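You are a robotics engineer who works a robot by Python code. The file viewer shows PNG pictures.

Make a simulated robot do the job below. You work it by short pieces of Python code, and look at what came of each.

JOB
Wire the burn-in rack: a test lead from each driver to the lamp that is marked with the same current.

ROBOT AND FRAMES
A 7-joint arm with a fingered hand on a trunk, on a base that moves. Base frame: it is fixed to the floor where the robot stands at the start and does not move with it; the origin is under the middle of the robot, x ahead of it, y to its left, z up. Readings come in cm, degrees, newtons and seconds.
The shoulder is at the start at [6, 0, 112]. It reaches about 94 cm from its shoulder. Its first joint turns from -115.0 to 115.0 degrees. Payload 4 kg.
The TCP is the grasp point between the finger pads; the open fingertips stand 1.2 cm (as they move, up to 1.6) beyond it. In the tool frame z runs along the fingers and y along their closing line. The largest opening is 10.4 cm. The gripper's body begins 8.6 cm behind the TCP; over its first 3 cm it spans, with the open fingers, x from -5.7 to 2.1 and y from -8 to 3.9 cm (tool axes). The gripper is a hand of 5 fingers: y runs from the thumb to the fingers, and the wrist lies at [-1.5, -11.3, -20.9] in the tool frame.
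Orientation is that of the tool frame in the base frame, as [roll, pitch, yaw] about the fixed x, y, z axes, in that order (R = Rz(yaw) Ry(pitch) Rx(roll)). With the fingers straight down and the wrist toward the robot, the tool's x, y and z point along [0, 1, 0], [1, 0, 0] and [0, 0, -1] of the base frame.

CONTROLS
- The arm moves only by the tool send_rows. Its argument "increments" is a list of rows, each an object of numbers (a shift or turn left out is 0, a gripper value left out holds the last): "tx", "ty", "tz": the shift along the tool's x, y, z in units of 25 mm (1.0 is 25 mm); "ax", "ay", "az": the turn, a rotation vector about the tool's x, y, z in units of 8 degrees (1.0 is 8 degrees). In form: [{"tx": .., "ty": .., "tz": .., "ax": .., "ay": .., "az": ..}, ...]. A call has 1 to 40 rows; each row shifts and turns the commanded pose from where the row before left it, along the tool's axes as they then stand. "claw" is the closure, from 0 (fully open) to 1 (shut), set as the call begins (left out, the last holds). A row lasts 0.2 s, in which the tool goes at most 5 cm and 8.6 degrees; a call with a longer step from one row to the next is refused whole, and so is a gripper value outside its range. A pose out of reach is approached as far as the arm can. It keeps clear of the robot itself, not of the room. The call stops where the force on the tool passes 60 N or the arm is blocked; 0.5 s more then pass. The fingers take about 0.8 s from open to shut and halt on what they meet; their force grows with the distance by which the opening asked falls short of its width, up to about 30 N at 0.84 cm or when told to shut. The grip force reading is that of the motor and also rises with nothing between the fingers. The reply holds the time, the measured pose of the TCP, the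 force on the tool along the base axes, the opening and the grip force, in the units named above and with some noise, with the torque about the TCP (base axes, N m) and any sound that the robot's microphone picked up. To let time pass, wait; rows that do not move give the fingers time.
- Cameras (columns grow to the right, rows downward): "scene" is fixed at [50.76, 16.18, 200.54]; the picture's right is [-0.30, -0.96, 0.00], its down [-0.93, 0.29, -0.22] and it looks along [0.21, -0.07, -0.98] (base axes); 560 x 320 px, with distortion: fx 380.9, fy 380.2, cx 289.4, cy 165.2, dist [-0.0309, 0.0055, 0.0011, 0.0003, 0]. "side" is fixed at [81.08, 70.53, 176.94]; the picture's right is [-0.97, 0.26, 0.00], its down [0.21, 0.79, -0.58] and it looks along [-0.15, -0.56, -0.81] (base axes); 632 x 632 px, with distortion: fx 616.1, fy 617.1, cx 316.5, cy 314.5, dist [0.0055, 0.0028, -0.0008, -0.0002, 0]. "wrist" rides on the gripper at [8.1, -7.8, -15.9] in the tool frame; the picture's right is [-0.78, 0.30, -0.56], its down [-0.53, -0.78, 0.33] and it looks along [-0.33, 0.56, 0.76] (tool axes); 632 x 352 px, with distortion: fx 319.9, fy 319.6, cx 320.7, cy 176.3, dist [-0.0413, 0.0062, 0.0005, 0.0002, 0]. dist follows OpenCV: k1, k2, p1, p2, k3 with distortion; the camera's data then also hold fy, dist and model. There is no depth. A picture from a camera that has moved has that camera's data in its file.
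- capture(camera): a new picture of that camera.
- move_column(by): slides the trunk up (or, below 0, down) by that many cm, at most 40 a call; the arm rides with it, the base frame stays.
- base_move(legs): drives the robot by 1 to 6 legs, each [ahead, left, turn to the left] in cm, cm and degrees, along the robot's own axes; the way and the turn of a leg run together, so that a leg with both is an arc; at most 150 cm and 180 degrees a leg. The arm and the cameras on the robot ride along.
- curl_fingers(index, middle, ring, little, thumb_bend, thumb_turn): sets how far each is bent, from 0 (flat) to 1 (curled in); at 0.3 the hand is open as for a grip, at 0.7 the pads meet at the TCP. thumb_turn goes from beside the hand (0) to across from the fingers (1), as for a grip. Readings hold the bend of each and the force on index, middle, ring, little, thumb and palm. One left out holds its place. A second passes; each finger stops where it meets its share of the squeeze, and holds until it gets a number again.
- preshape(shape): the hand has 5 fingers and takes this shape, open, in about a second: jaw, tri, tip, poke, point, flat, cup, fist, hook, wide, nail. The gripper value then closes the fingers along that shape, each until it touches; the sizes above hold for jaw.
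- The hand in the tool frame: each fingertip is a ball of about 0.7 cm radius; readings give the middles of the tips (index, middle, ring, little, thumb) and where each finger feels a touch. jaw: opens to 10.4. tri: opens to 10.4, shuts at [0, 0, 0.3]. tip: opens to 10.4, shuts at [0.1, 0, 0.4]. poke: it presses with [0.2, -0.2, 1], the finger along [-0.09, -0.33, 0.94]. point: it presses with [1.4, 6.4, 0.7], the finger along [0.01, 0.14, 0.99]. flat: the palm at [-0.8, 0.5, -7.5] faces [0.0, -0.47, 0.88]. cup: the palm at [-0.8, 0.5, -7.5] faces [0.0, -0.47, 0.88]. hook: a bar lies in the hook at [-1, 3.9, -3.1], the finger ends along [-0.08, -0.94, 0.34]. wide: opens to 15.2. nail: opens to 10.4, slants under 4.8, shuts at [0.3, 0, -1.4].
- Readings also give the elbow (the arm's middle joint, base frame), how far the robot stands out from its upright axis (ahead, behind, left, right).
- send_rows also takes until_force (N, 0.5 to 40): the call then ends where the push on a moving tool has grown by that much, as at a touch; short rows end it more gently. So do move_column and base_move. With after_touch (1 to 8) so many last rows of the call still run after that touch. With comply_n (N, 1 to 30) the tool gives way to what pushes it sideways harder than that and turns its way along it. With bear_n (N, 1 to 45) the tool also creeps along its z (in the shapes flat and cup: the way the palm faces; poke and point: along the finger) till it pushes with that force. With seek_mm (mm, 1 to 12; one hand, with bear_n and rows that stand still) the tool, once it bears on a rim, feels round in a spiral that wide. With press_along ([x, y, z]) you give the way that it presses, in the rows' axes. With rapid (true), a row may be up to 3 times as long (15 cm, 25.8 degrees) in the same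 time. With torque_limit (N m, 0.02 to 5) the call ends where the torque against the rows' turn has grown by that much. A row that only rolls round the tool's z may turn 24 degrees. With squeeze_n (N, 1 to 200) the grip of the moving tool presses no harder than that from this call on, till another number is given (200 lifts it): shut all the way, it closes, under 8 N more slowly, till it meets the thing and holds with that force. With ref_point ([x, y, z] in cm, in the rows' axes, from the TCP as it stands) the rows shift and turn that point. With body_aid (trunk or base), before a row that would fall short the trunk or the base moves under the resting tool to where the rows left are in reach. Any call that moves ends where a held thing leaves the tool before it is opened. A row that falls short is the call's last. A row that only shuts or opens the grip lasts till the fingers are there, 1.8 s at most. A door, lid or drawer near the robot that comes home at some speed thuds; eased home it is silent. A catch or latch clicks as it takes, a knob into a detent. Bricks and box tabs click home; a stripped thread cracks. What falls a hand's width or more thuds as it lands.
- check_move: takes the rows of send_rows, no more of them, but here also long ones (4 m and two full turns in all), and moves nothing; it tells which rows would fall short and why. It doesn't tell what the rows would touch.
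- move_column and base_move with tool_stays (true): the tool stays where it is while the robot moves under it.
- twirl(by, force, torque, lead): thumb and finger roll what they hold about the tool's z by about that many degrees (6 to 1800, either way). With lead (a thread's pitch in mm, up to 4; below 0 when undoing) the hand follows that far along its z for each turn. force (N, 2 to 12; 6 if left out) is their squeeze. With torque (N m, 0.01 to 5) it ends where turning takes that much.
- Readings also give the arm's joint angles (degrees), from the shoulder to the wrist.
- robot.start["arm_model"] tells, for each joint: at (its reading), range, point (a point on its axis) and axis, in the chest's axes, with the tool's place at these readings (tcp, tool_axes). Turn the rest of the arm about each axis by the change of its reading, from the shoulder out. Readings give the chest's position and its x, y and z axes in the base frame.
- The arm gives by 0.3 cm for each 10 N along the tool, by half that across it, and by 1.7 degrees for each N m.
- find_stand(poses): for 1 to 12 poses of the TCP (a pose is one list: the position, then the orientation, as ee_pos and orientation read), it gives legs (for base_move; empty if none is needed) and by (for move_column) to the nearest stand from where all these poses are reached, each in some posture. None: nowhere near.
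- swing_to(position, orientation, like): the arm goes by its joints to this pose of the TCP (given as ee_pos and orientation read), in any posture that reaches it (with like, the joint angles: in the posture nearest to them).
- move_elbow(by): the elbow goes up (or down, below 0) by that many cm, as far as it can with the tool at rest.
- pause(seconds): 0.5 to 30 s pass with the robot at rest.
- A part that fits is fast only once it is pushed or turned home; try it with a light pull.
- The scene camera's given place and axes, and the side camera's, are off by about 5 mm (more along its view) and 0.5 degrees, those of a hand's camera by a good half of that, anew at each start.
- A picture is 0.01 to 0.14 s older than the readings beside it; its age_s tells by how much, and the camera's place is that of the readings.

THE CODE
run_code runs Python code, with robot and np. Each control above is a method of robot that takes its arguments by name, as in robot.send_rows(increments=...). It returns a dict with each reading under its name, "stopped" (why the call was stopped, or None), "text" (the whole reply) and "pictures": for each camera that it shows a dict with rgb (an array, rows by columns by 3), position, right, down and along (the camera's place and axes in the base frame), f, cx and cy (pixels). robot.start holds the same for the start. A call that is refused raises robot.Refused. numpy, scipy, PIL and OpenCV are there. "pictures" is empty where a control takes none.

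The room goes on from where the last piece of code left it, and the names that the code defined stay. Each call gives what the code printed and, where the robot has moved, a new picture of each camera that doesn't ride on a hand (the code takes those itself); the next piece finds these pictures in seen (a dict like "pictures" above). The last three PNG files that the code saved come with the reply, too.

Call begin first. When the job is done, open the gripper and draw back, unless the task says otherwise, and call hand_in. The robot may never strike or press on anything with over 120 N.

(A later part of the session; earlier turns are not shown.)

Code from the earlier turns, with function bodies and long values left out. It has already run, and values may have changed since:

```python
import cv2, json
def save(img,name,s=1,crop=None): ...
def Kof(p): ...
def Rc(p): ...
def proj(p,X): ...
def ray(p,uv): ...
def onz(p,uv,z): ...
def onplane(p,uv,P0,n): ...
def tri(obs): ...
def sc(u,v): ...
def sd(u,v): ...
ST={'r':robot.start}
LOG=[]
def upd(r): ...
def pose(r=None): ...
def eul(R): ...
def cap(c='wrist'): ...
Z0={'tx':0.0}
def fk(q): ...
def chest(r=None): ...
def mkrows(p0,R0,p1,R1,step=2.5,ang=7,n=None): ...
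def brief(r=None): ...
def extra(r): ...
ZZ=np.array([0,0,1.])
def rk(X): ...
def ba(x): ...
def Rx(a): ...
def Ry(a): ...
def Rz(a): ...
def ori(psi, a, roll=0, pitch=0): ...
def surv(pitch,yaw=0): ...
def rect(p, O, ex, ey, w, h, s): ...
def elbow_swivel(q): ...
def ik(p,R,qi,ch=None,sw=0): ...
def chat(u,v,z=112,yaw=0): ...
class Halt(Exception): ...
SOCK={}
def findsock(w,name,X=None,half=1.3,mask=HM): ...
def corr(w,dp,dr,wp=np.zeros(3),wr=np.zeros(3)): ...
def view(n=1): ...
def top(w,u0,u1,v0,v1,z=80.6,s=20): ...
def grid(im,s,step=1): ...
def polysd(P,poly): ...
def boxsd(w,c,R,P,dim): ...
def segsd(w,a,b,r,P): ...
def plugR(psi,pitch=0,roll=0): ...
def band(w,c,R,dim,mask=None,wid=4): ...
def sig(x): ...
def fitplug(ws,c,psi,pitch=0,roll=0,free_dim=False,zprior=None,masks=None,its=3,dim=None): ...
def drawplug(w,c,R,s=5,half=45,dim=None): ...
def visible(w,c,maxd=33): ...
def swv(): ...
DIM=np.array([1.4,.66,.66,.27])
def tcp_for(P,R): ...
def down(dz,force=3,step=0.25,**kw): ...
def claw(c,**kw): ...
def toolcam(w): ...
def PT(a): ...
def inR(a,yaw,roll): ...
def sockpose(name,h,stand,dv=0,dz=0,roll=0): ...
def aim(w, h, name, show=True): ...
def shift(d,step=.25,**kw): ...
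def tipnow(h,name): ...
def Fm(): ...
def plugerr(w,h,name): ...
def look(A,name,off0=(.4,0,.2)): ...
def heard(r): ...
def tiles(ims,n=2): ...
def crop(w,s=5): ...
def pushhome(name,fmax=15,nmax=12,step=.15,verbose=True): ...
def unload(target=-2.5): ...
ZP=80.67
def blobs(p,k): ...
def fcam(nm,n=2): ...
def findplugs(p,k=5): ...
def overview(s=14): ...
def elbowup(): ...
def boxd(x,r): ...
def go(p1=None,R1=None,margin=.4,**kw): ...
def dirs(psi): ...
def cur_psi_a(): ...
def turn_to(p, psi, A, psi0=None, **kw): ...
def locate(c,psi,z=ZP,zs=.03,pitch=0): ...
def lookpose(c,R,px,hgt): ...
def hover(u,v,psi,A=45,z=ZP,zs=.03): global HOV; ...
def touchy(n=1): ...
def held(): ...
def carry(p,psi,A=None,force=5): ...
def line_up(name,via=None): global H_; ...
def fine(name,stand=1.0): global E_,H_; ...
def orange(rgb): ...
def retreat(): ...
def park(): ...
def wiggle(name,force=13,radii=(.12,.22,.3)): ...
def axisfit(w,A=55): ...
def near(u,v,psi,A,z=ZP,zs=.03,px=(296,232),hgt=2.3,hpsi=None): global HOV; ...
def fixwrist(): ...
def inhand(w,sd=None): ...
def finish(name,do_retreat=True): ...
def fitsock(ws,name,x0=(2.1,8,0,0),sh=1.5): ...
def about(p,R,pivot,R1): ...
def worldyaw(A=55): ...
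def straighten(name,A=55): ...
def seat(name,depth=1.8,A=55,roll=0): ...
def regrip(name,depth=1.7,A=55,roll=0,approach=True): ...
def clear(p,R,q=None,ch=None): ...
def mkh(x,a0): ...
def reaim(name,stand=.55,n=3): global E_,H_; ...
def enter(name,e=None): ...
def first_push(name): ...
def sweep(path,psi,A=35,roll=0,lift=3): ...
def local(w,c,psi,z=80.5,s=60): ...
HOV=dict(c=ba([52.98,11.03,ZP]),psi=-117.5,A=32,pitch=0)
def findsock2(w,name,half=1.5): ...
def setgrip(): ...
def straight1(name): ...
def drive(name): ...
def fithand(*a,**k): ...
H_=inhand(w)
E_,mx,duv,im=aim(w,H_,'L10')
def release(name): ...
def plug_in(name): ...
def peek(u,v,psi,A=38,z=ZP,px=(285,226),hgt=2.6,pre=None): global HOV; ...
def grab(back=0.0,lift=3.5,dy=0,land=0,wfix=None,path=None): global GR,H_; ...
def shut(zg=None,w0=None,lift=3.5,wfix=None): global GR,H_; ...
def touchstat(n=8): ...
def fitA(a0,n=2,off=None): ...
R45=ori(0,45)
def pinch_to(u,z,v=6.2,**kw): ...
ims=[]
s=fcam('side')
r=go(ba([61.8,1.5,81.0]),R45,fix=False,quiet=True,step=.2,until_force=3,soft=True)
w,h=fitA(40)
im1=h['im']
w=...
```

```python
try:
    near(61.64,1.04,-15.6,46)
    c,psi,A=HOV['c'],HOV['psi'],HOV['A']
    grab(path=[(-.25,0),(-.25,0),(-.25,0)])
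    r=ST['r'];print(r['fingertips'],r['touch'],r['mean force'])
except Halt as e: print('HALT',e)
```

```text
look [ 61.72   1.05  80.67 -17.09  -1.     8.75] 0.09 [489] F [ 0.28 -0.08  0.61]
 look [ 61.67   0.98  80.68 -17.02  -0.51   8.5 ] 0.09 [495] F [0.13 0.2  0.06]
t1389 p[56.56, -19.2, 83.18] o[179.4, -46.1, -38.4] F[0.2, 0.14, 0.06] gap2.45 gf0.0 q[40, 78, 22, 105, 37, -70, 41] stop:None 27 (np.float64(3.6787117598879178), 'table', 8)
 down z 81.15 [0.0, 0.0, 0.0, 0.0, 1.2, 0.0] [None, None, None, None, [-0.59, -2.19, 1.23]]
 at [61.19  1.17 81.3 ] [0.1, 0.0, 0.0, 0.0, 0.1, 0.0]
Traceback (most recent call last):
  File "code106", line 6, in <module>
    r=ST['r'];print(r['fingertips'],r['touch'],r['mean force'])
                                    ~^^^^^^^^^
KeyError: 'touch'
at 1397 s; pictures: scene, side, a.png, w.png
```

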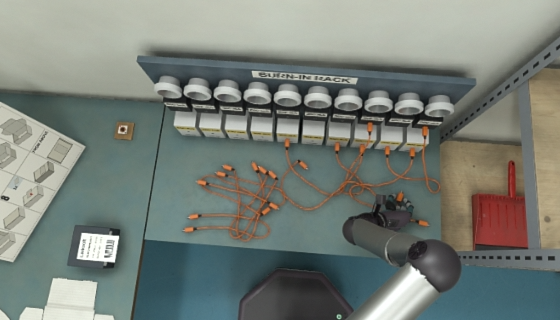

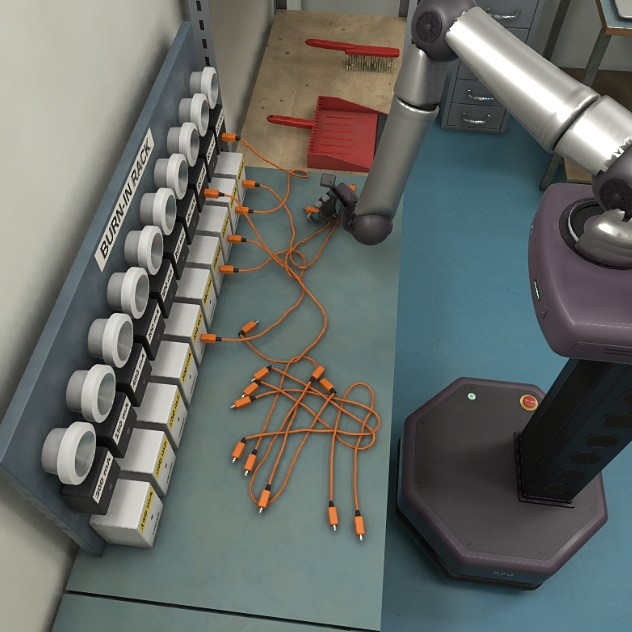

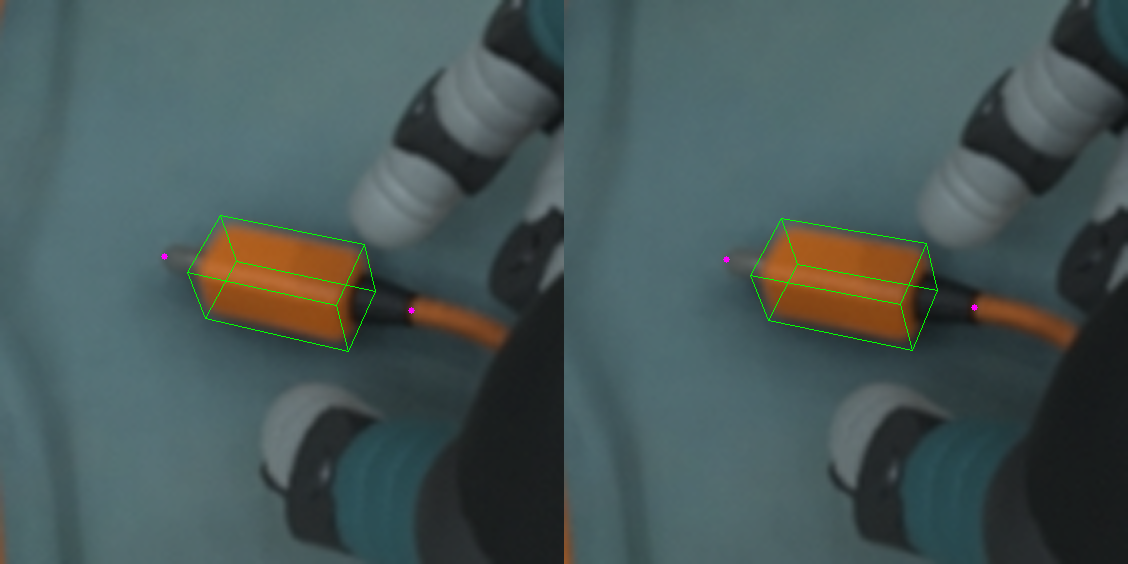

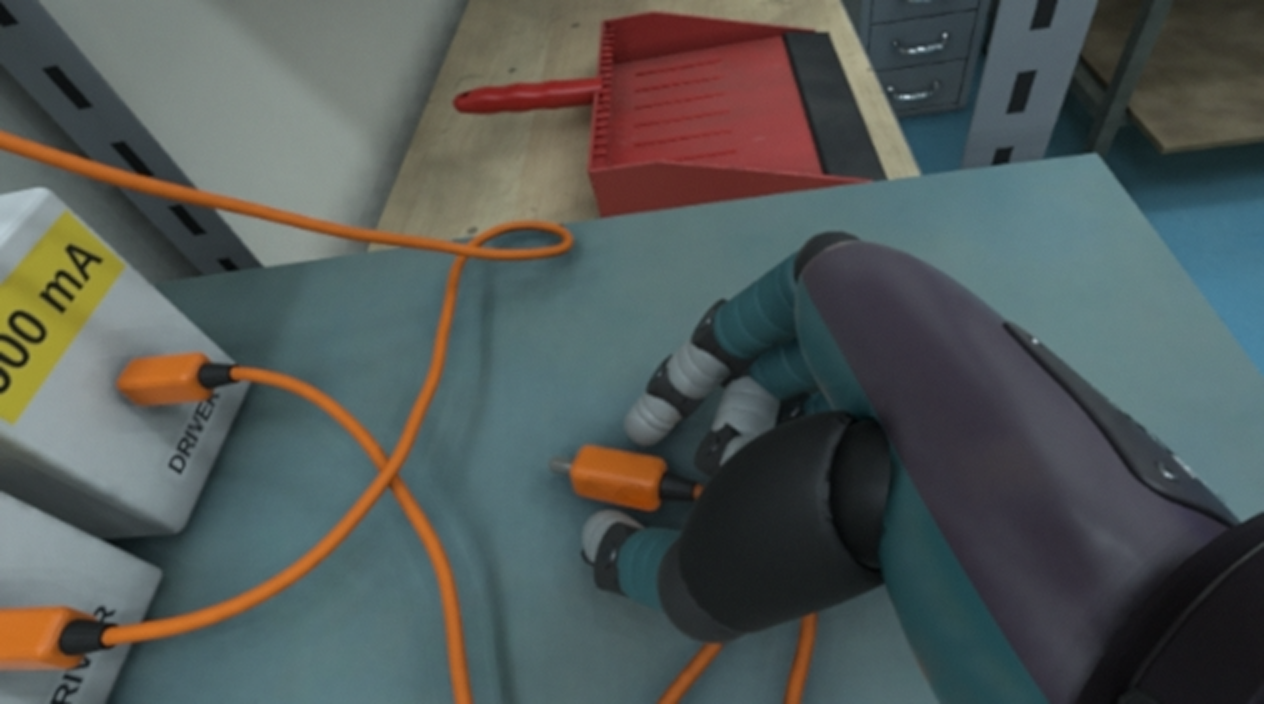

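```python
r=claw(.85);print(r['finger_gap'],r['fingertips'],r['finger forces'])
r=down(.45,force=2.0,step=.08);print(r['ee_pos'],r['stopped'],r['finger forces'],r.get('touch'))
r=upd(robot.pause(seconds=.5));print(r['ee_pos'],r['mean force'])
try:
    shut()
except Halt as e: print('HALT',e)
print(ST['r']['fingertips'],ST['r']['finger forces'])
```

```text
1.57 [[0.09, 1.18, 0.25], [-0.96, -0.37, -5.12], [-2.51, -0.77, -5.93], [-3.56, -0.81, -6.51], [0.0, -1.21, 0.27]] [6.0, 0.0, 0.0, 0.0, 5.9, 0.0]
[57.33, -21.57, 81.15] stopped in row 4: the force on the tool changed by as much as was asked; the commanded pose now lies on the row's line, as far along as the tool got [1.8, 0.0, 0.0, 0.1, 2.5, 0.0] [[0.09, 0.74, 0.26], None, None, None, [-0.15, -0.82, 0.58]]
[57.33, -21.55, 81.13] [0.03, -0.37, 0.38]
 shut 0.99 11.1 [9.5, 0.0, 0.0, 0.0, 9.7, 0.0] [[0.15, 0.65, 0.32], None, None, None, [0.04, -0.53, 0.31]]
 held [  0.23  -0.08   0.55  46.18 -18.02  -1.64] 0.29 w0 0.51 gf 14.5 F [ 0.35 -0.06  0.22] [[0.5, 0.89, 0.39], None, None, None, [-0.22, -0.28, 0.22]]
[[0.4, 0.87, 0.36], [-0.8, -0.25, -5.91], [-2.52, -0.38, -6.7], [-3.72, -0.43, -6.98], [-0.56, -0.7, 0.03]] [12.9, 0.0, 0.1, 0.0, 13.0, 0.2]
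at 1405 s; pictures: scene, side, b.png
```

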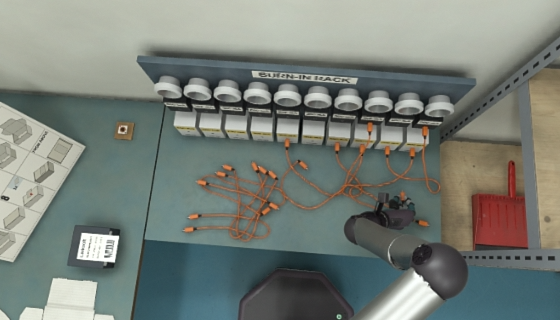

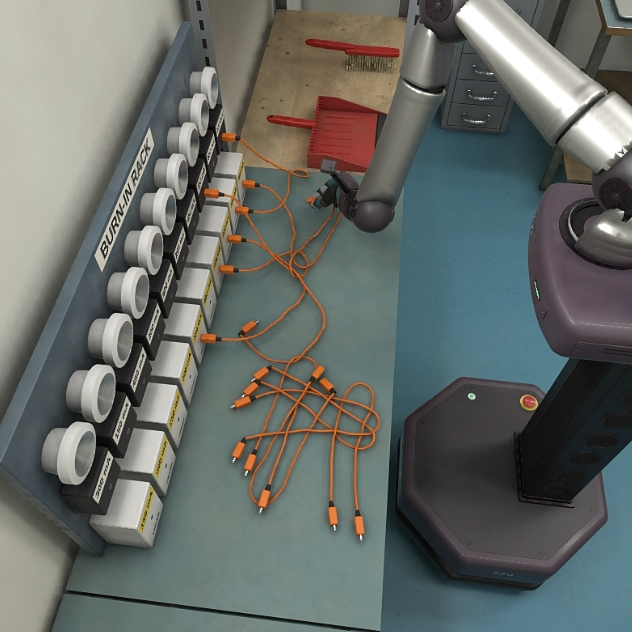

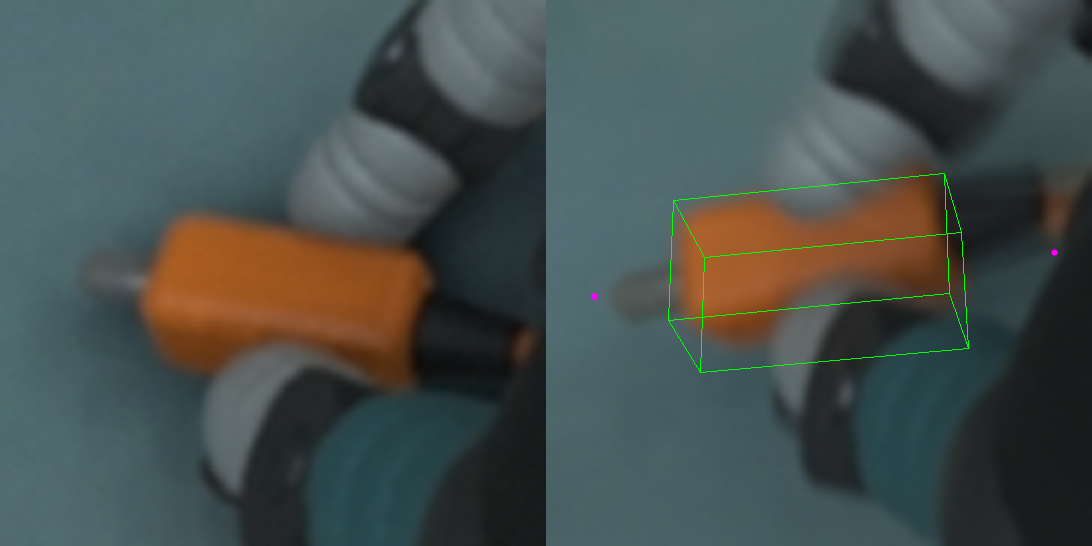

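```python
print(DIM)
for l in LOG[-9:]: print(round(l['t'],1),l['finger_gap'],l['grasp_force'],l['finger forces'][0],l['finger forces'][4],l['fingertips'][0],l['fingertips'][4])
r=down(3.5,force=2,step=.4);print(brief(),r['fingertips'][0],r['fingertips'][4])
claw(.77);shift(ZZ*1.5,step=.5);w=view(2);save(w,'w.png',1.5)
last=None
print('history of grips')
for i,l in enumerate(LOG):
    g=l.get('finger forces')
    if g is None: continue
    on=g[0]>4 and g[4]>4 and l['finger_gap']<1.5
    if on and l['t']>850 and (last is None or l['t']-last>4):
        print(round(l['t']),l['finger_gap'],l['grasp_force'],g[0],g[4],l['fingertips'][0],l['fingertips'][4],np.round(rk(l['ee_pos']),0));last=l['t']
```

```text
[1.4  0.66 0.66 0.27]
1396.8 2.47 0.0 0.0 0.0 [-0.08, 1.87, 0.45] [-0.03, -1.97, 0.19]
1397.9 1.57 6.8 6.0 5.9 [0.09, 1.18, 0.25] [0.0, -1.21, 0.27]
1399.2 1.26 2.1 1.8 2.5 [0.06, 1.21, 0.46] [0.09, -1.28, 0.22]
1399.7 1.17 0.8 1.3 1.8 [0.14, 1.34, 0.41] [0.09, -1.28, 0.22]
1400.2 1.03 0.6 0.8 1.8 [0.14, 1.34, 0.41] [0.09, -1.28, 0.22]
1401.1 1.16 3.4 3.6 4.0 [0.07, 1.18, 0.45] [0.11, -1.21, 0.27]
1402.3 0.99 11.1 9.5 9.7 [0.15, 1.01, 0.3] [0.07, -1.12, 0.28]
1404.0 0.94 15.7 13.4 13.3 [0.72, 0.98, 0.35] [-0.15, -1.02, 0.25]
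1404.5 0.71 14.5 12.9 13.0 [0.4, 0.87, 0.36] [-0.56, -0.7, 0.03]
t1408 p[57.29, -21.51, 81.52] o[-179.8, -45.8, -38.9] F[-0.2, -0.9, -0.6] gap0.57 gf15.4 q[40, 80, 20, 99, 37, -66, 40] stop:stopped in row 9: the force on the tool changed by as much as was asked; the commanded pose now lies on the row's line, as far along as the tool got [0.4, 0.87, 0.36] [-0.23, -0.79, 0.2]
history of grips
856 1.08 11.5 10.5 10.6 [0.14, 0.93, 0.42] [0.03, -1.38, 0.21] [72. 24. 81.]
862 0.64 28.2 27.1 27.0 [0.14, 0.93, 0.42] [-0.28, -1.23, 0.14] [70. 30. 87.]
868 0.48 28.5 26.0 26.0 [0.14, 0.93, 0.42] [-0.02, -1.26, 0.2] [69. 22. 88.]
872 0.48 28.3 26.0 26.0 [0.14, 0.93, 0.42] [-0.15, -1.21, 0.22] [71. 22. 85.]
877 0.56 15.0 15.3 15.2 [0.19, 0.84, 0.42] [0.04, -1.41, 0.3] [74. 22. 85.]
882 0.57 14.8 15.6 15.3 [0.1, 0.77, 0.37] [-0.14, -1.42, 0.33] [75. 22. 85.]
886 0.6 14.6 15.7 14.7 [0.1, 0.77, 0.37] [-0.12, -1.38, 0.29] [75. 22. 85.]
891 0.55 15.4 16.0 15.1 [0.14, 0.95, 0.4] [-0.08, -1.38, 0.25] [75. 22. 85.]
900 0.25 24.2 25.2 23.1 [0.11, 0.87, 0.47] [0.09, -1.16, 0.33] [75. 22. 85.]
904 0.25 23.9 26.1 23.7 [0.11, 0.87, 0.47] [-0.1, -1.2, 0.33] [75. 22. 85.]
911 0.25 24.0 27.0 25.5 [0.11, 0.87, 0.47] [-0.02, -1.21, 0.19] [75. 22. 85.]
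951 0.74 11.8 12.1 12.1 [0.08, 0.96, 0.44] [0.0, -1.31, 0.31] [61. 32. 81.]
958 0.53 15.4 14.1 14.2 [0.31, 0.97, 0.45] [0.35, -1.17, 0.31] [57. 24. 85.]
963 0.53 15.5 15.2 15.5 [0.14, 1.04, 0.36] [0.09, -1.2, 0.24] [55. 14. 86.]
967 0.5 15.9 15.0 15.4 [0.11, 1.0, 0.49] [0.01, -1.15, 0.29] [58.  8. 88.]
974 0.55 15.4 14.4 14.8 [0.12, 0.92, 0.39] [0.04, -1.34, 0.24] [69.  7. 88.]
979 0.54 15.0 14.7 14.8 [0.12, 0.92, 0.39] [0.08, -1.35, 0.35] [69. 14. 87.]
983 0.54 14.6 14.6 14.7 [0.12, 0.92, 0.39] [0.08, -1.35, 0.35] [73. 14. 85.]
990 0.54 15.3 15.2 14.6 [0.12, 0.92, 0.39] [-0.02, -1.32, 0.29] [75. 14. 85.]
995 0.51 14.7 15.5 15.1 [0.12, 0.92, 0.39] [-0.12, -1.24, 0.29] [75. 14. 85.]
999 0.51 15.0 14.8 14.8 [0.12, 0.92, 0.39] [0.03, -1.35, 0.3] [74. 14. 85.]
1003 0.51 15.4 15.0 14.8 [0.12, 0.92, 0.39] [0.03, -1.35, 0.3] [75. 14. 85.]
1008 0.5 15.2 15.6 14.5 [0.12, 0.92, 0.39] [0.03, -1.35, 0.3] [75. 14. 85.]
1012 0.5 15.3 15.8 15.0 [0.12, 0.92, 0.39] [-0.09, -1.18, 0.36] [75. 14. 85.]
1016 0.5 14.6 15.7 14.5 [0.12, 0.92, 0.39] [0.04, -1.23, 0.33] [75. 14. 85.]
1024 0.51 23.9 23.7 23.1 [0.04, 0.82, 0.41] [0.02, -1.15, 0.32] [75. 14. 85.]
1028 0.51 24.0 25.2 23.8 [0.04, 0.82, 0.41] [-0.14, -1.21, 0.2] [75. 14. 85.]
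1033 0.51 23.8 26.2 24.6 [0.04, 0.82, 0.41] [-0.24, -1.16, 0.22] [75. 14. 85.]
1037 0.51 24.2 26.0 24.4 [0.04, 0.82, 0.41] [-0.24, -1.16, 0.22] [75. 14. 85.]
1118 0.93 6.8 6.1 7.1 [0.16, 1.14, 0.43] [0.12, -1.18, 0.31] [53. 11. 81.]
1126 0.84 6.5 6.0 6.0 [0.16, 1.14, 0.43] [0.07, -1.35, 0.3] [53.  9. 94.]
1130 0.84 6.6 6.0 5.9 [0.16, 1.14, 0.43] [0.07, -1.35, 0.3] [57.  3. 97.]
1137 0.89 6.9 5.7 5.8 [0.06, 1.13, 0.38] [0.12, -1.25, 0.32] [69. -2. 97.]
1142 0.79 6.4 5.9 5.8 [0.06, 1.13, 0.38] [0.16, -1.34, 0.25] [77. -2. 97.]
1146 0.69 11.8 10.9 11.0 [0.02, 0.99, 0.47] [0.16, -1.12, 0.32] [77. -2. 97.]
1152 0.68 21.0 19.9 18.8 [0.02, 0.99, 0.47] [0.15, -1.1, 0.25] [78. -2. 97.]
1157 0.62 26.3 26.7 24.9 [0.06, 1.07, 0.47] [0.08, -1.06, 0.27] [79. -2. 97.]
1162 0.62 25.8 26.0 25.8 [0.06, 1.07, 0.47] [0.08, -1.06, 0.27] [79. -2. 97.]
1166 0.62 26.1 25.0 23.8 [0.06, 1.07, 0.47] [0.21, -1.07, 0.35] [79. -2. 97.]
1171 0.62 26.2 25.7 24.9 [0.06, 1.07, 0.47] [0.2, -1.06, 0.35] [79. -2. 97.]
1201 1.01 6.7 6.5 6.2 [0.14, 1.19, 0.37] [0.11, -1.23, 0.29] [78. -3. 91.]
1206 0.91 12.2 11.0 10.9 [0.14, 1.19, 0.37] [0.11, -1.05, 0.27] [73. -3. 94.]
1211 0.95 11.6 11.1 11.1 [0.14, 1.19, 0.37] [0.24, -1.09, 0.2] [76. -2. 97.]
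1216 0.82 19.7 17.6 17.1 [0.14, 1.19, 0.37] [0.22, -0.93, 0.12] [78. -2. 97.]
1221 0.78 25.7 24.6 25.0 [0.12, 1.22, 0.41] [0.06, -1.03, 0.25] [78. -2. 97.]
1225 0.84 11.3 10.2 10.0 [0.02, 1.08, 0.42] [0.13, -1.17, 0.32] [77. -2. 97.]
1229 0.73 25.4 24.7 24.5 [0.02, 1.08, 0.42] [0.05, -0.99, 0.19] [78. -2. 97.]
1234 0.73 26.1 25.4 26.0 [0.02, 1.08, 0.42] [0.05, -1.01, 0.2] [78. -2. 97.]
1241 0.76 24.3 23.4 24.4 [0.02, 1.08, 0.42] [0.06, -1.07, 0.28] [78. -2. 97.]
1246 0.8 24.1 23.4 23.8 [0.02, 1.08, 0.42] [0.06, -1.07, 0.28] [79. -2. 97.]
1250 0.79 24.2 22.7 21.6 [0.02, 1.08, 0.42] [0.19, -0.93, 0.21] [79. -2. 97.]
1296 0.69 3.4 5.2 5.8 [0.13, 1.14, 0.37] [0.0, -1.33, 0.27] [65. 26. 81.]
1300 0.39 11.9 12.2 12.2 [0.11, 1.01, 0.36] [-0.06, -1.16, 0.26] [65. 26. 85.]
1304 0.39 12.0 12.8 12.7 [0.12, 1.02, 0.54] [-0.12, -1.11, 0.29] [64. 25. 90.]
1309 0.38 11.4 12.1 11.9 [0.17, 1.04, 0.4] [0.08, -1.25, 0.3] [59. 20. 96.]
1314 0.39 11.7 12.3 12.5 [0.06, 1.11, 0.5] [0.01, -1.23, 0.28] [60. 13. 97.]
1320 0.33 12.2 13.7 14.2 [0.7, 1.03, 0.53] [0.4, -1.22, 0.43] [69.  6. 98.]
1325 0.35 11.4 13.8 14.1 [0.7, 1.03, 0.53] [0.43, -1.21, 0.37] [74.  6. 98.]
1329 0.36 11.9 13.2 13.2 [0.06, 0.97, 0.42] [-0.08, -1.2, 0.3] [76.  6. 97.]
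1334 0.39 11.6 13.0 13.0 [0.08, 1.0, 0.52] [0.03, -1.23, 0.31] [76.  6. 97.]
1344 0.41 12.0 12.4 12.4 [0.08, 1.0, 0.52] [-0.02, -1.22, 0.29] [70.  6. 96.]
1348 0.42 11.6 13.1 13.1 [0.04, 0.95, 0.44] [0.12, -1.27, 0.37] [76.  6. 92.]
1353 0.35 18.7 18.0 18.2 [0.04, 0.95, 0.44] [-0.12, -1.23, 0.29] [78.  6. 93.]
1359 0.42 11.5 12.6 12.4 [0.12, 1.0, 0.41] [0.23, -1.26, 0.28] [77.  6. 92.]
1364 0.34 11.9 11.9 11.7 [0.04, 0.99, 0.54] [0.32, -1.22, 0.4] [78.  6. 93.]
1369 0.39 11.6 12.7 12.6 [0.08, 0.96, 0.37] [0.27, -1.29, 0.44] [72.  5. 94.]
1374 0.34 11.7 12.5 12.4 [0.08, 0.96, 0.37] [-0.01, -1.2, 0.44] [62.  2. 90.]
1379 0.41 11.8 12.6 12.5 [0.12, 0.96, 0.46] [-0.12, -1.18, 0.32] [61.  2. 83.]
1402 0.99 11.1 9.5 9.7 [0.15, 1.01, 0.3] [0.07, -1.12, 0.28] [61.  1. 81.]
1408 0.57 15.4 14.7 14.8 [0.4, 0.87, 0.36] [-0.23, -0.79, 0.2] [61.  1. 82.]
at 1411 s; pictures: scene, side, w.png
```

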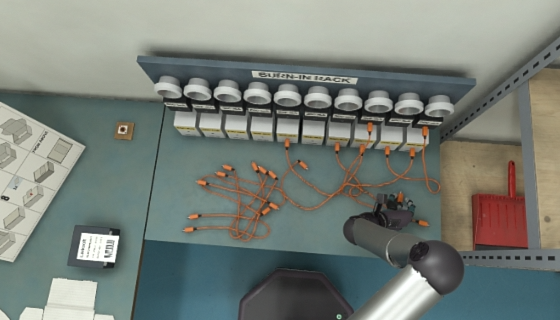

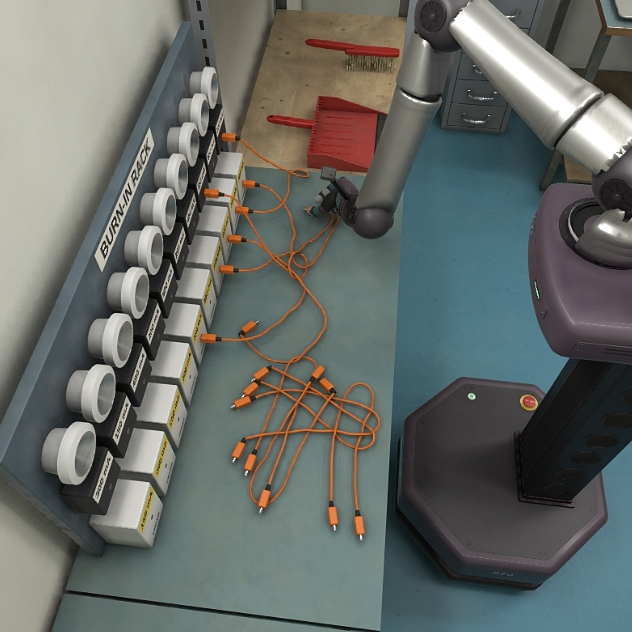

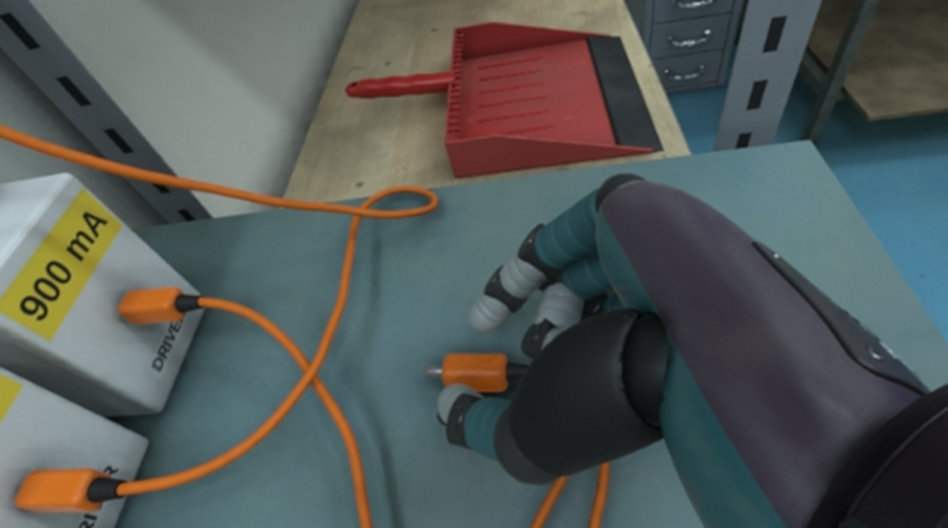

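```python
def shut(zg=None,w0=None,lift=3.5,wfix=None,sq=9):
    global H_,GR
    c,A=HOV['c'],HOV['A'];zg=zg or pose()[0][2];w0=w0 or view(1)
    r=claw(1.0,squeeze_n=min(8,sq));r=upd(robot.send_rows(increments=[Z0]*3,claw=1.0,squeeze_n=sq))
    if r['finger forces'][0]<4: r=upd(robot.send_rows(increments=[Z0]*4,claw=1.0,squeeze_n=sq+4))
    print(' shut',r['finger_gap'],r['grasp_force'],r['finger forces'],r.get('touch'))
    r=go(pose()[0]+ZZ*lift,step=.8,fix=False,quiet=True)
    GR=dict(A=A,w=wfix or (zg-c[2])*.6+.6*.4);w=view(3)
    H_=inhand(w);print(' held',H_['x'],round(H_['rms'],2),'w0',round(GR['w'],2),'gf',ST['r']['grasp_force'],'gap',ST['r']['finger_gap'],'F',rk(ST['r']['mean force']),ST['r']['fingertips'][0],ST['r']['fingertips'][4])
    save(np.hstack([cv2.resize(w0['rgb'][187:278,260:351],(546,546),interpolation=cv2.INTER_CUBIC),H_['im']]),'b.png')
    if not held() or (H_['rms']<.2 and (abs(H_['x'][4])>12 or abs(H_['x'][3]-A)>9)): raise Halt('bad grip')
    return H_
try:
    w,x,e,n=locate(ba([61.6,1.2,ZP]),-3,ZP,.03);print(x[:6],e)
    near(x[0],x[1],x[3],46)
    grab(back=.15)
except Halt as e: print('HALT',e)
```

```text
[61.51  0.82 80.67 -4.54 -0.42  0.14] 0.06552239948710435
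 look [61.56  0.89 80.68 -5.09 -0.1   8.28] 0.09 [491] F [0.32 0.45 0.18]
 look [61.59  0.89 80.68 -4.86 -0.11  7.88] 0.09 [475] F [-0.28  0.34  0.24]
t1415 p[55.97, -19.74, 83.16] o[-180.0, -45.8, -26.7] F[-0.13, 0.42, 0.24] gap2.57 gf0.0 q[43, 76, 17, 108, 21, -64, 43] stop:None 21 (np.float64(3.686169023102451), 'table', 8)
 down z 81.16 [0.0, 0.1, 0.0, 0.1, 0.9, 0.0] [None, None, None, None, [-0.53, -2.2, 1.14]]
 shut 1.0 5.7 [5.6, 0.0, 0.0, 0.0, 5.9, 0.0] [[0.05, 0.6, 0.27], None, None, None, [-0.03, -0.81, 0.43]]
 held [ 0.35 -0.06  0.54 45.84 -1.63  2.32] 0.07 w0 0.54 gf 5.7 gap 0.87 F [-0.07 -0.14 -0.21] [0.04, 1.08, 0.35] [0.11, -1.17, 0.23]
at 1426 s; pictures: scene, side, w.png, a.png, b.png
```

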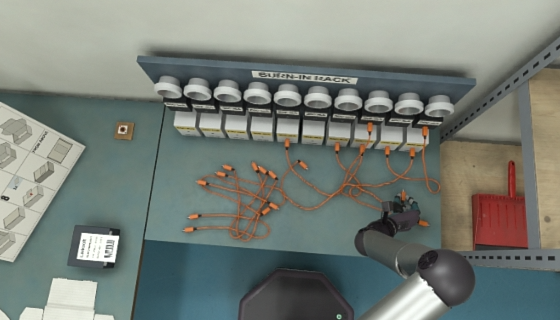

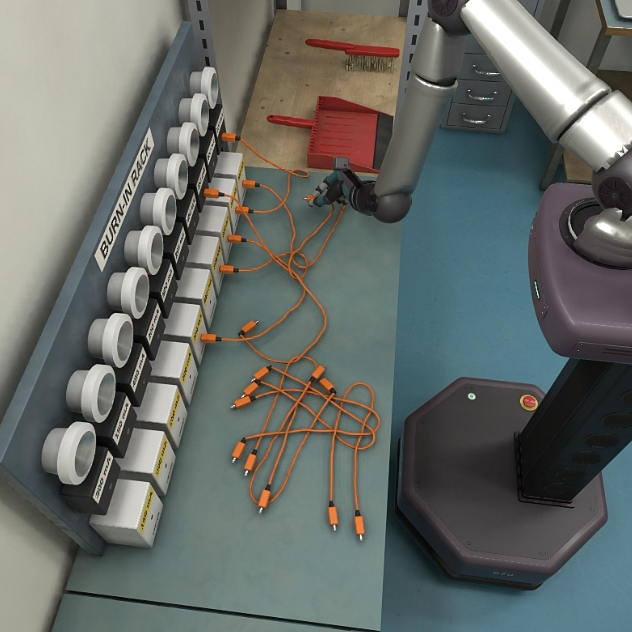

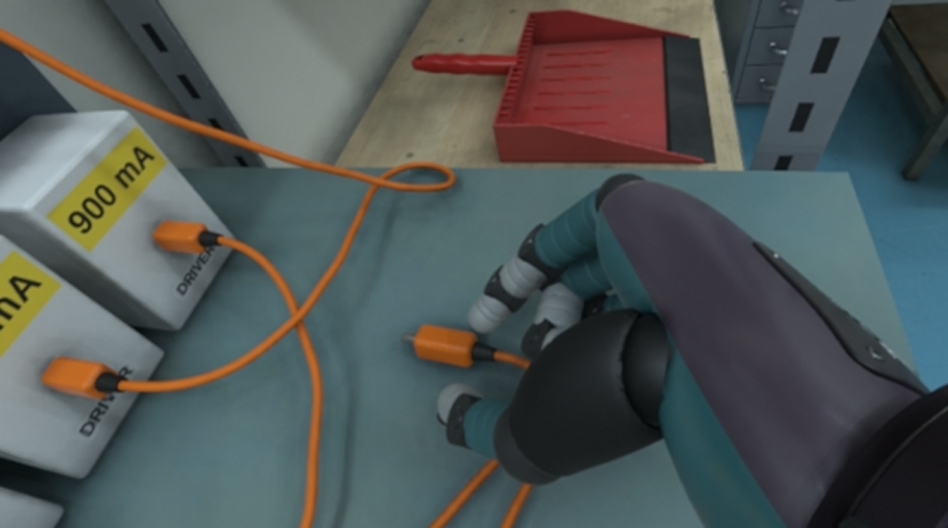

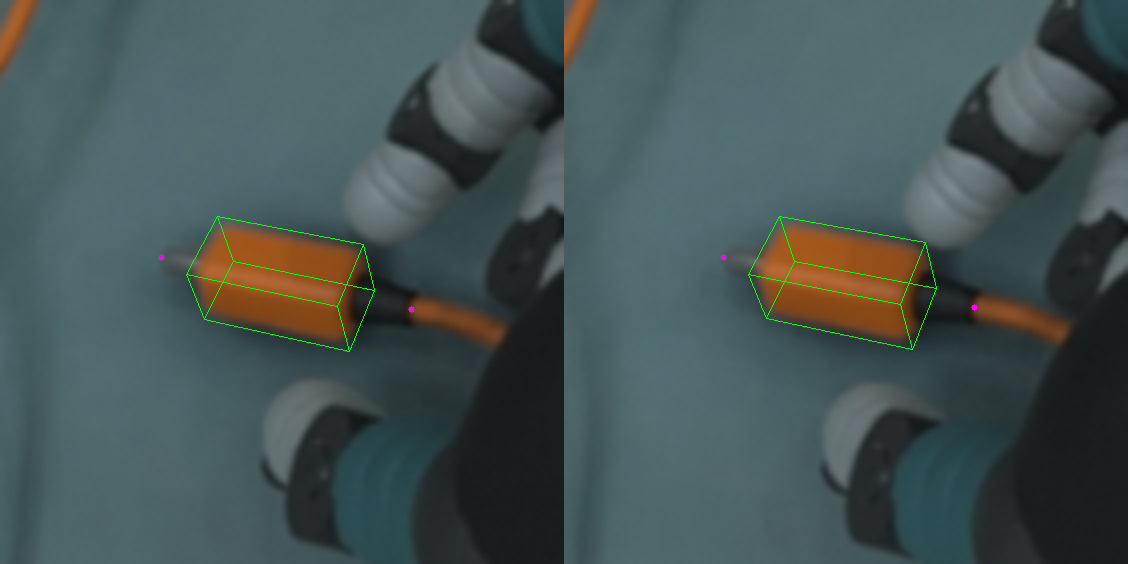

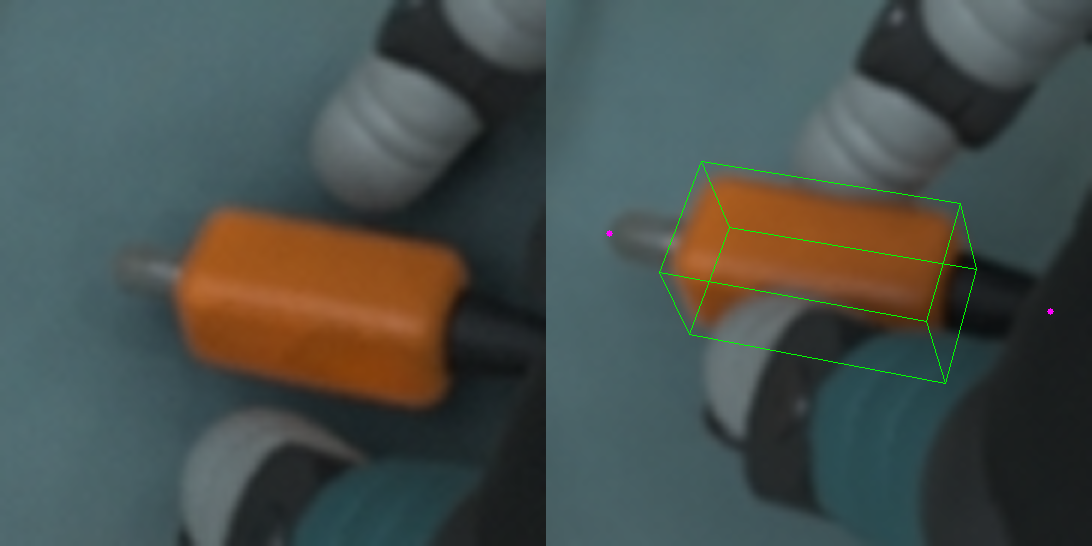

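```python
def chk(n=2):
    w=view(n);h=inhand(w,sd=(.5,.06,.1,8,4,5));r=ST['r']
    print('  chk',np.round(rk(w['tp']),1),h['x'],round(h['rms'],2),'F',rk(r['mean force']),'f',r['finger forces'][0],r['finger_gap'],r['fingertips'][0],r['fingertips'][4]);return w,h
ims=[]
try:
    for p in ([64,4,90],[68,6,94],[72,6.2,97]):
        carry(ba(p),0);w,h=chk();ims.append(h['im'])
        if abs(h['x'][3]-GR['A'])>8: break
except Halt as e: print('HALT',e)
save(np.hstack(ims),'b.png');save(w,'w.png',1.5)
```

```text
chk [64.  4. 90.] [  0.42  -0.13   0.47  27.41 -11.5   16.3 ] 0.27 F [ 0.09  0.14 -0.32] f 5.7 0.87 [0.04, 1.08, 0.35] [0.11, -1.17, 0.23]
at 1430 s; pictures: scene, side, b.png, w.png
```

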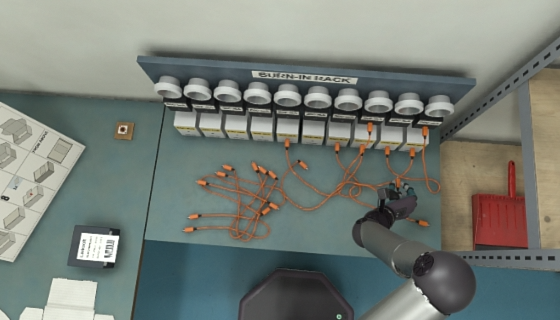

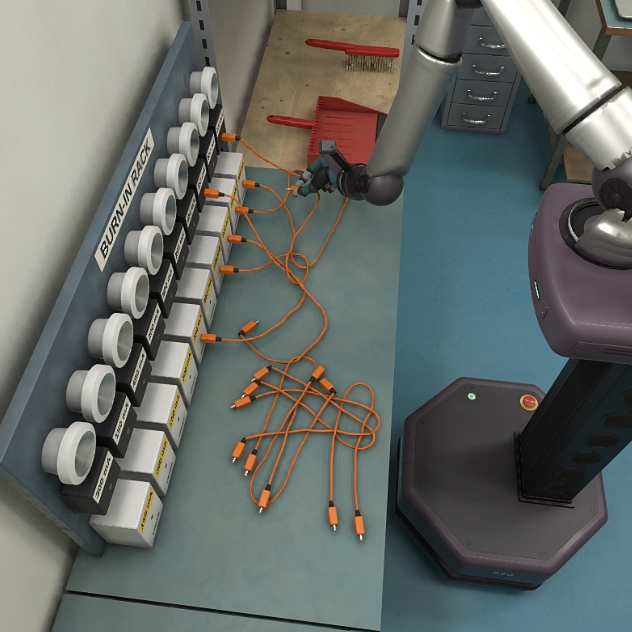

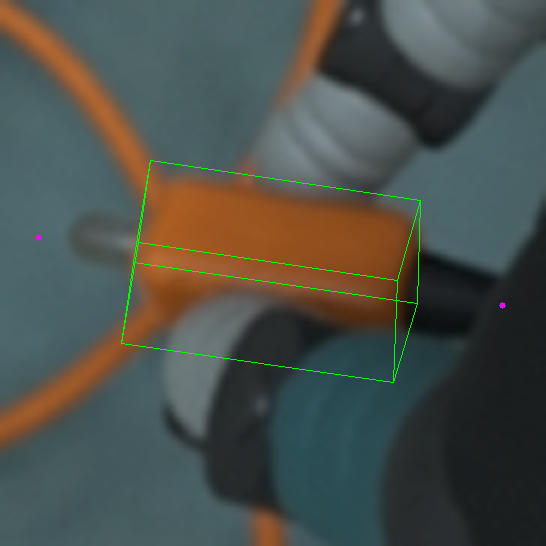

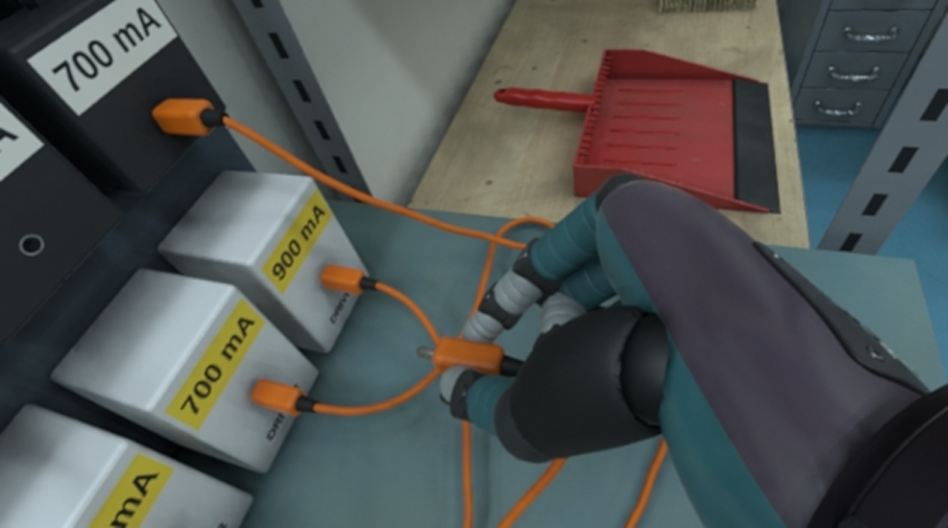

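```python
ims=[]
try:
    for p in ([70,6,95],[74.5,6.2,97.2]):
        carry(ba(p),0);w,h=chk();ims.append(h['im'])
    save(np.hstack(ims),'b.png')
    if h['rms']<.17 and abs(h['x'][3]-46)<8: fine('L9')
except Halt as e: print('HALT',e)
```

```text
chk [70.1  6.1 94.9] [ 0.36 -0.05  0.56 46.04 -1.07  2.1 ] 0.07 F [-0.01 -0.06 -0.17] f 5.6 0.76 [0.04, 1.08, 0.35] [0.11, -1.17, 0.23]
  chk [74.4  6.2 97.4] [ 0.37 -0.04  0.56 43.9   0.18 -1.64] 0.07 F [-0.32 -0.16 -0.26] f 5.6 0.76 [0.04, 1.08, 0.35] [0.11, -1.17, 0.23]
 b [ 0.37 -0.05  0.55 44.76  0.66 -1.16] 0.07
 c [ 0.37 -0.03  0.54 44.69 -0.83  1.85] 0.07 aim [ 1.15 -0.03  0.11] 0.94 [-3.2   0.82] F [ 0.13 -0.16 -0.33] t1440 p[73.12, -22.36, 97.17] o[-179.4, -45.0, -21.3] F[0.06, -0.2, -0.33] gap0.68 gf6.0 q[31, 59, 21, 93, 50, -42, 16] stop:None 18
at 1441 s; pictures: scene, side, b.png, a.png, w.png
```

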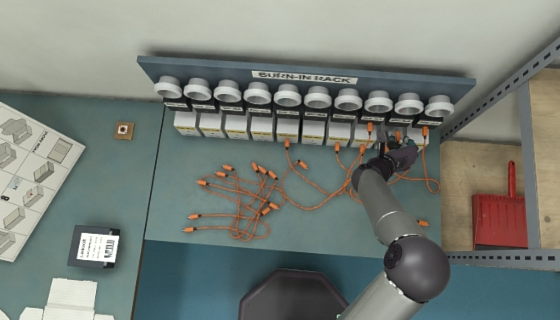

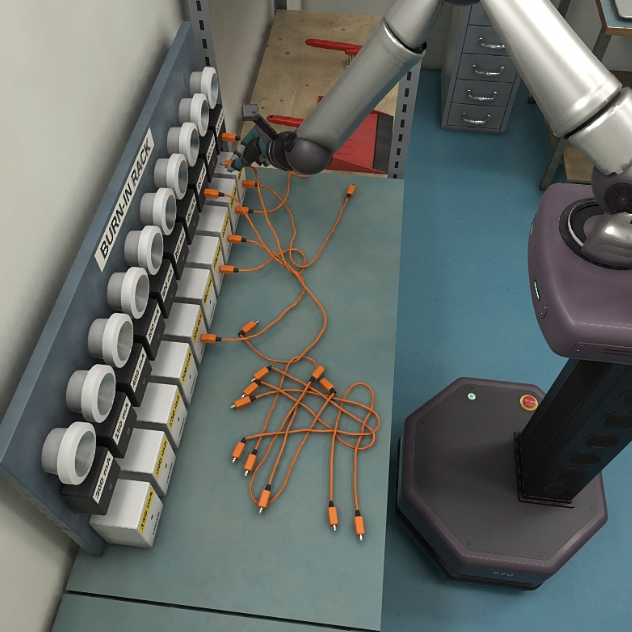

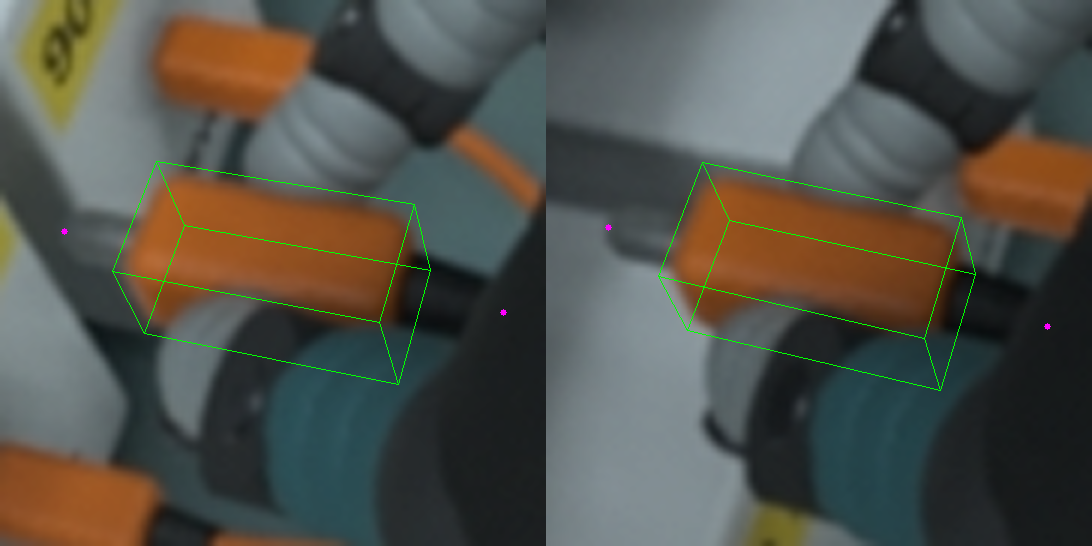

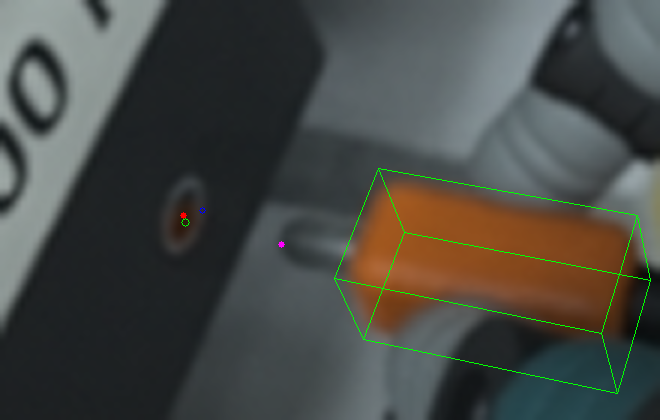

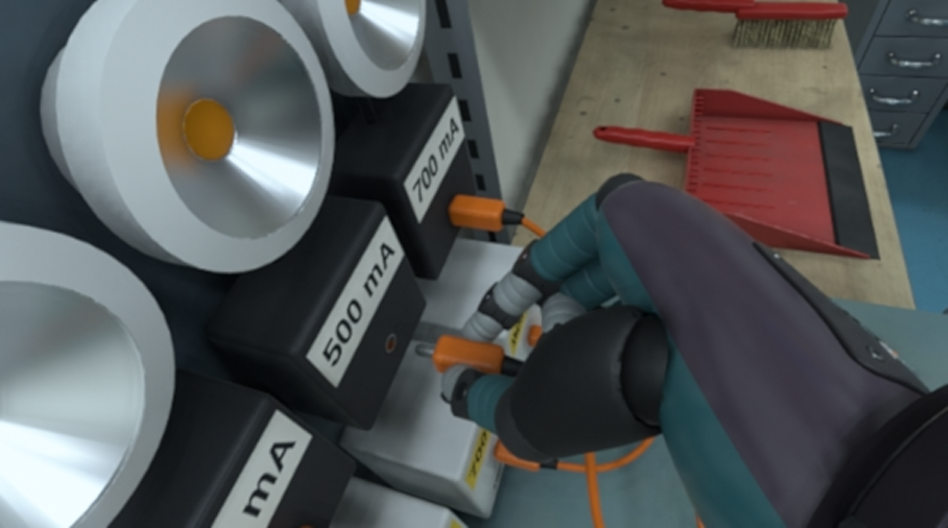

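```python
def first_push(name):
    im0=reaim(name);u0=tipnow(H_,name)[0]+E_[0]
    depth,F=enter(name)
    if depth<.3: wiggle(name,force=4.,radii=(.1,))
    def meas():
        w=view(2);h=inhand(w,sd=(.5,.1,.1,5,5,5))
        if h['rms']>.19: h=H_
        depth=tipnow(H_,name)[0]-u0-(H_['x'][0]-h['x'][0]);print(' in',h['x'],'depth %.2f'%depth,*plugerr(w,h,name),'f',ST['r']['finger forces'][0])
        return h,depth,aim(w,h,name)[3]
    h,depth,im1=meas();save(np.hstack([im0,im1]),'a.png')
    if depth<.24 or abs(h['x'][3]-H_['x'][3])>8 or abs(h['x'][4]-H_['x'][4])>8: raise Halt('pin may be off the hole')
    upd(robot.send_rows(increments=[Z0]*3,claw=1.0,squeeze_n=15));setgrip()
    snap,F=pushhome(name,fmax=8,nmax=7)
    h,depth,im2=meas();save(np.hstack([im0,im1,im2]),'a.png');return depth
def plug_in(name):
    d=first_push(name)
    if drive(name): print(name,'SNAP');release(name);return True
    print(name,'no snap, still holding');return False
try: plug_in('L9')
except Halt as e: print('HALT',e)
```

```text
reaim [ 0.6  -0.   -0.04] side -0.01 0.92
 enter depth 0.24 [0.39 0.16 0.  ] F [-2.04  0.02 -0.4 ] [] stopped
 wiggle 0.1 [-4.21  1.13 -0.9 ] [-2.4  -0.01  0.39] [] None
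 in [ 0.3  -0.06  0.53 40.06 -1.51 -0.83] depth 0.14 centre [-2.11  0.06 -0.15] yaw 2.1 pitch 4.9 f 11.9
HALT pin may be off the hole
at 1451 s; pictures: scene, side, a.png
```

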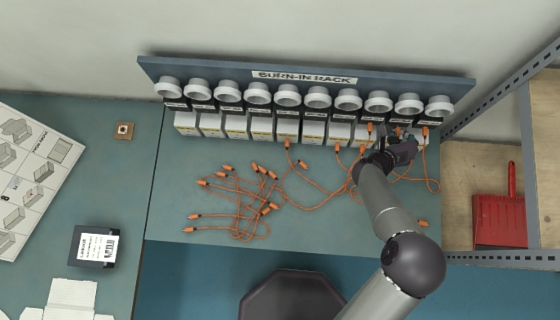

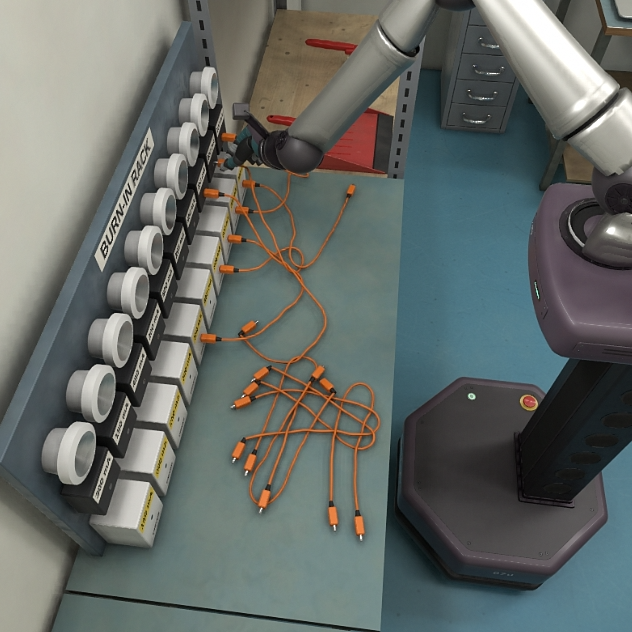

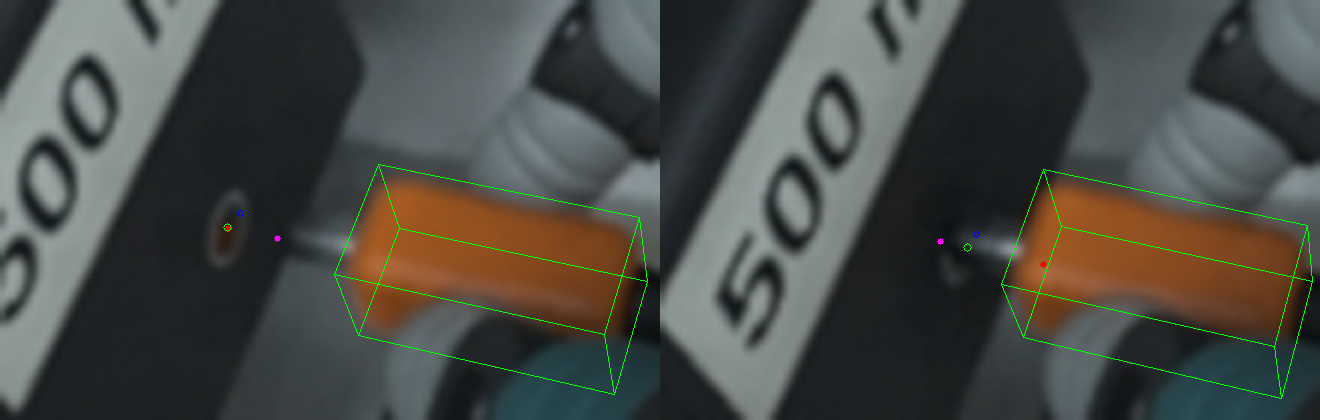

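```python
def look_in(name,n=2):
    w=view(n);h=inhand(w,sd=(.5,.1,.1,5,5,5));print(' in',h['x'],round(h['rms'],2),*plugerr(w,h,name),'tcp',rk(w['tp']-SOCK[name]),'F',rk(ST['r']['mean force']),'f',ST['r']['finger forces'][0]);return w,h
upd(robot.send_rows(increments=[Z0]*3,claw=1.0,squeeze_n=15))
w,h=look_in('L9');im0=crop(w,6)
wiggle('L9',force=5,radii=(.17,))
w,h=look_in('L9');save(np.hstack([im0,crop(w,6)]),'a.png')
```

```text
in [ 0.33 -0.05  0.53 40.33  0.2  -1.39] 0.09 centre [-2.04 -0.07 -0.15] yaw 0.4 pitch 4.7 tcp [-2.37 -0.12  0.39] F [-4.36  0.25 -0.37] f 15.6
 wiggle 0.17 [-5.18 -0.22  0.4 ] [-2.32 -0.14  0.51] [] None
 in [ 0.26 -0.02  0.51 39.1   4.22 -1.84] 0.08 centre [-2.05 -0.13  0.01] yaw -3.4 pitch 5.8 tcp [-2.3  -0.15  0.52] F [-4.46 -0.52 -0.12] f 15.8
at 1458 s; pictures: scene, side, a.png
```

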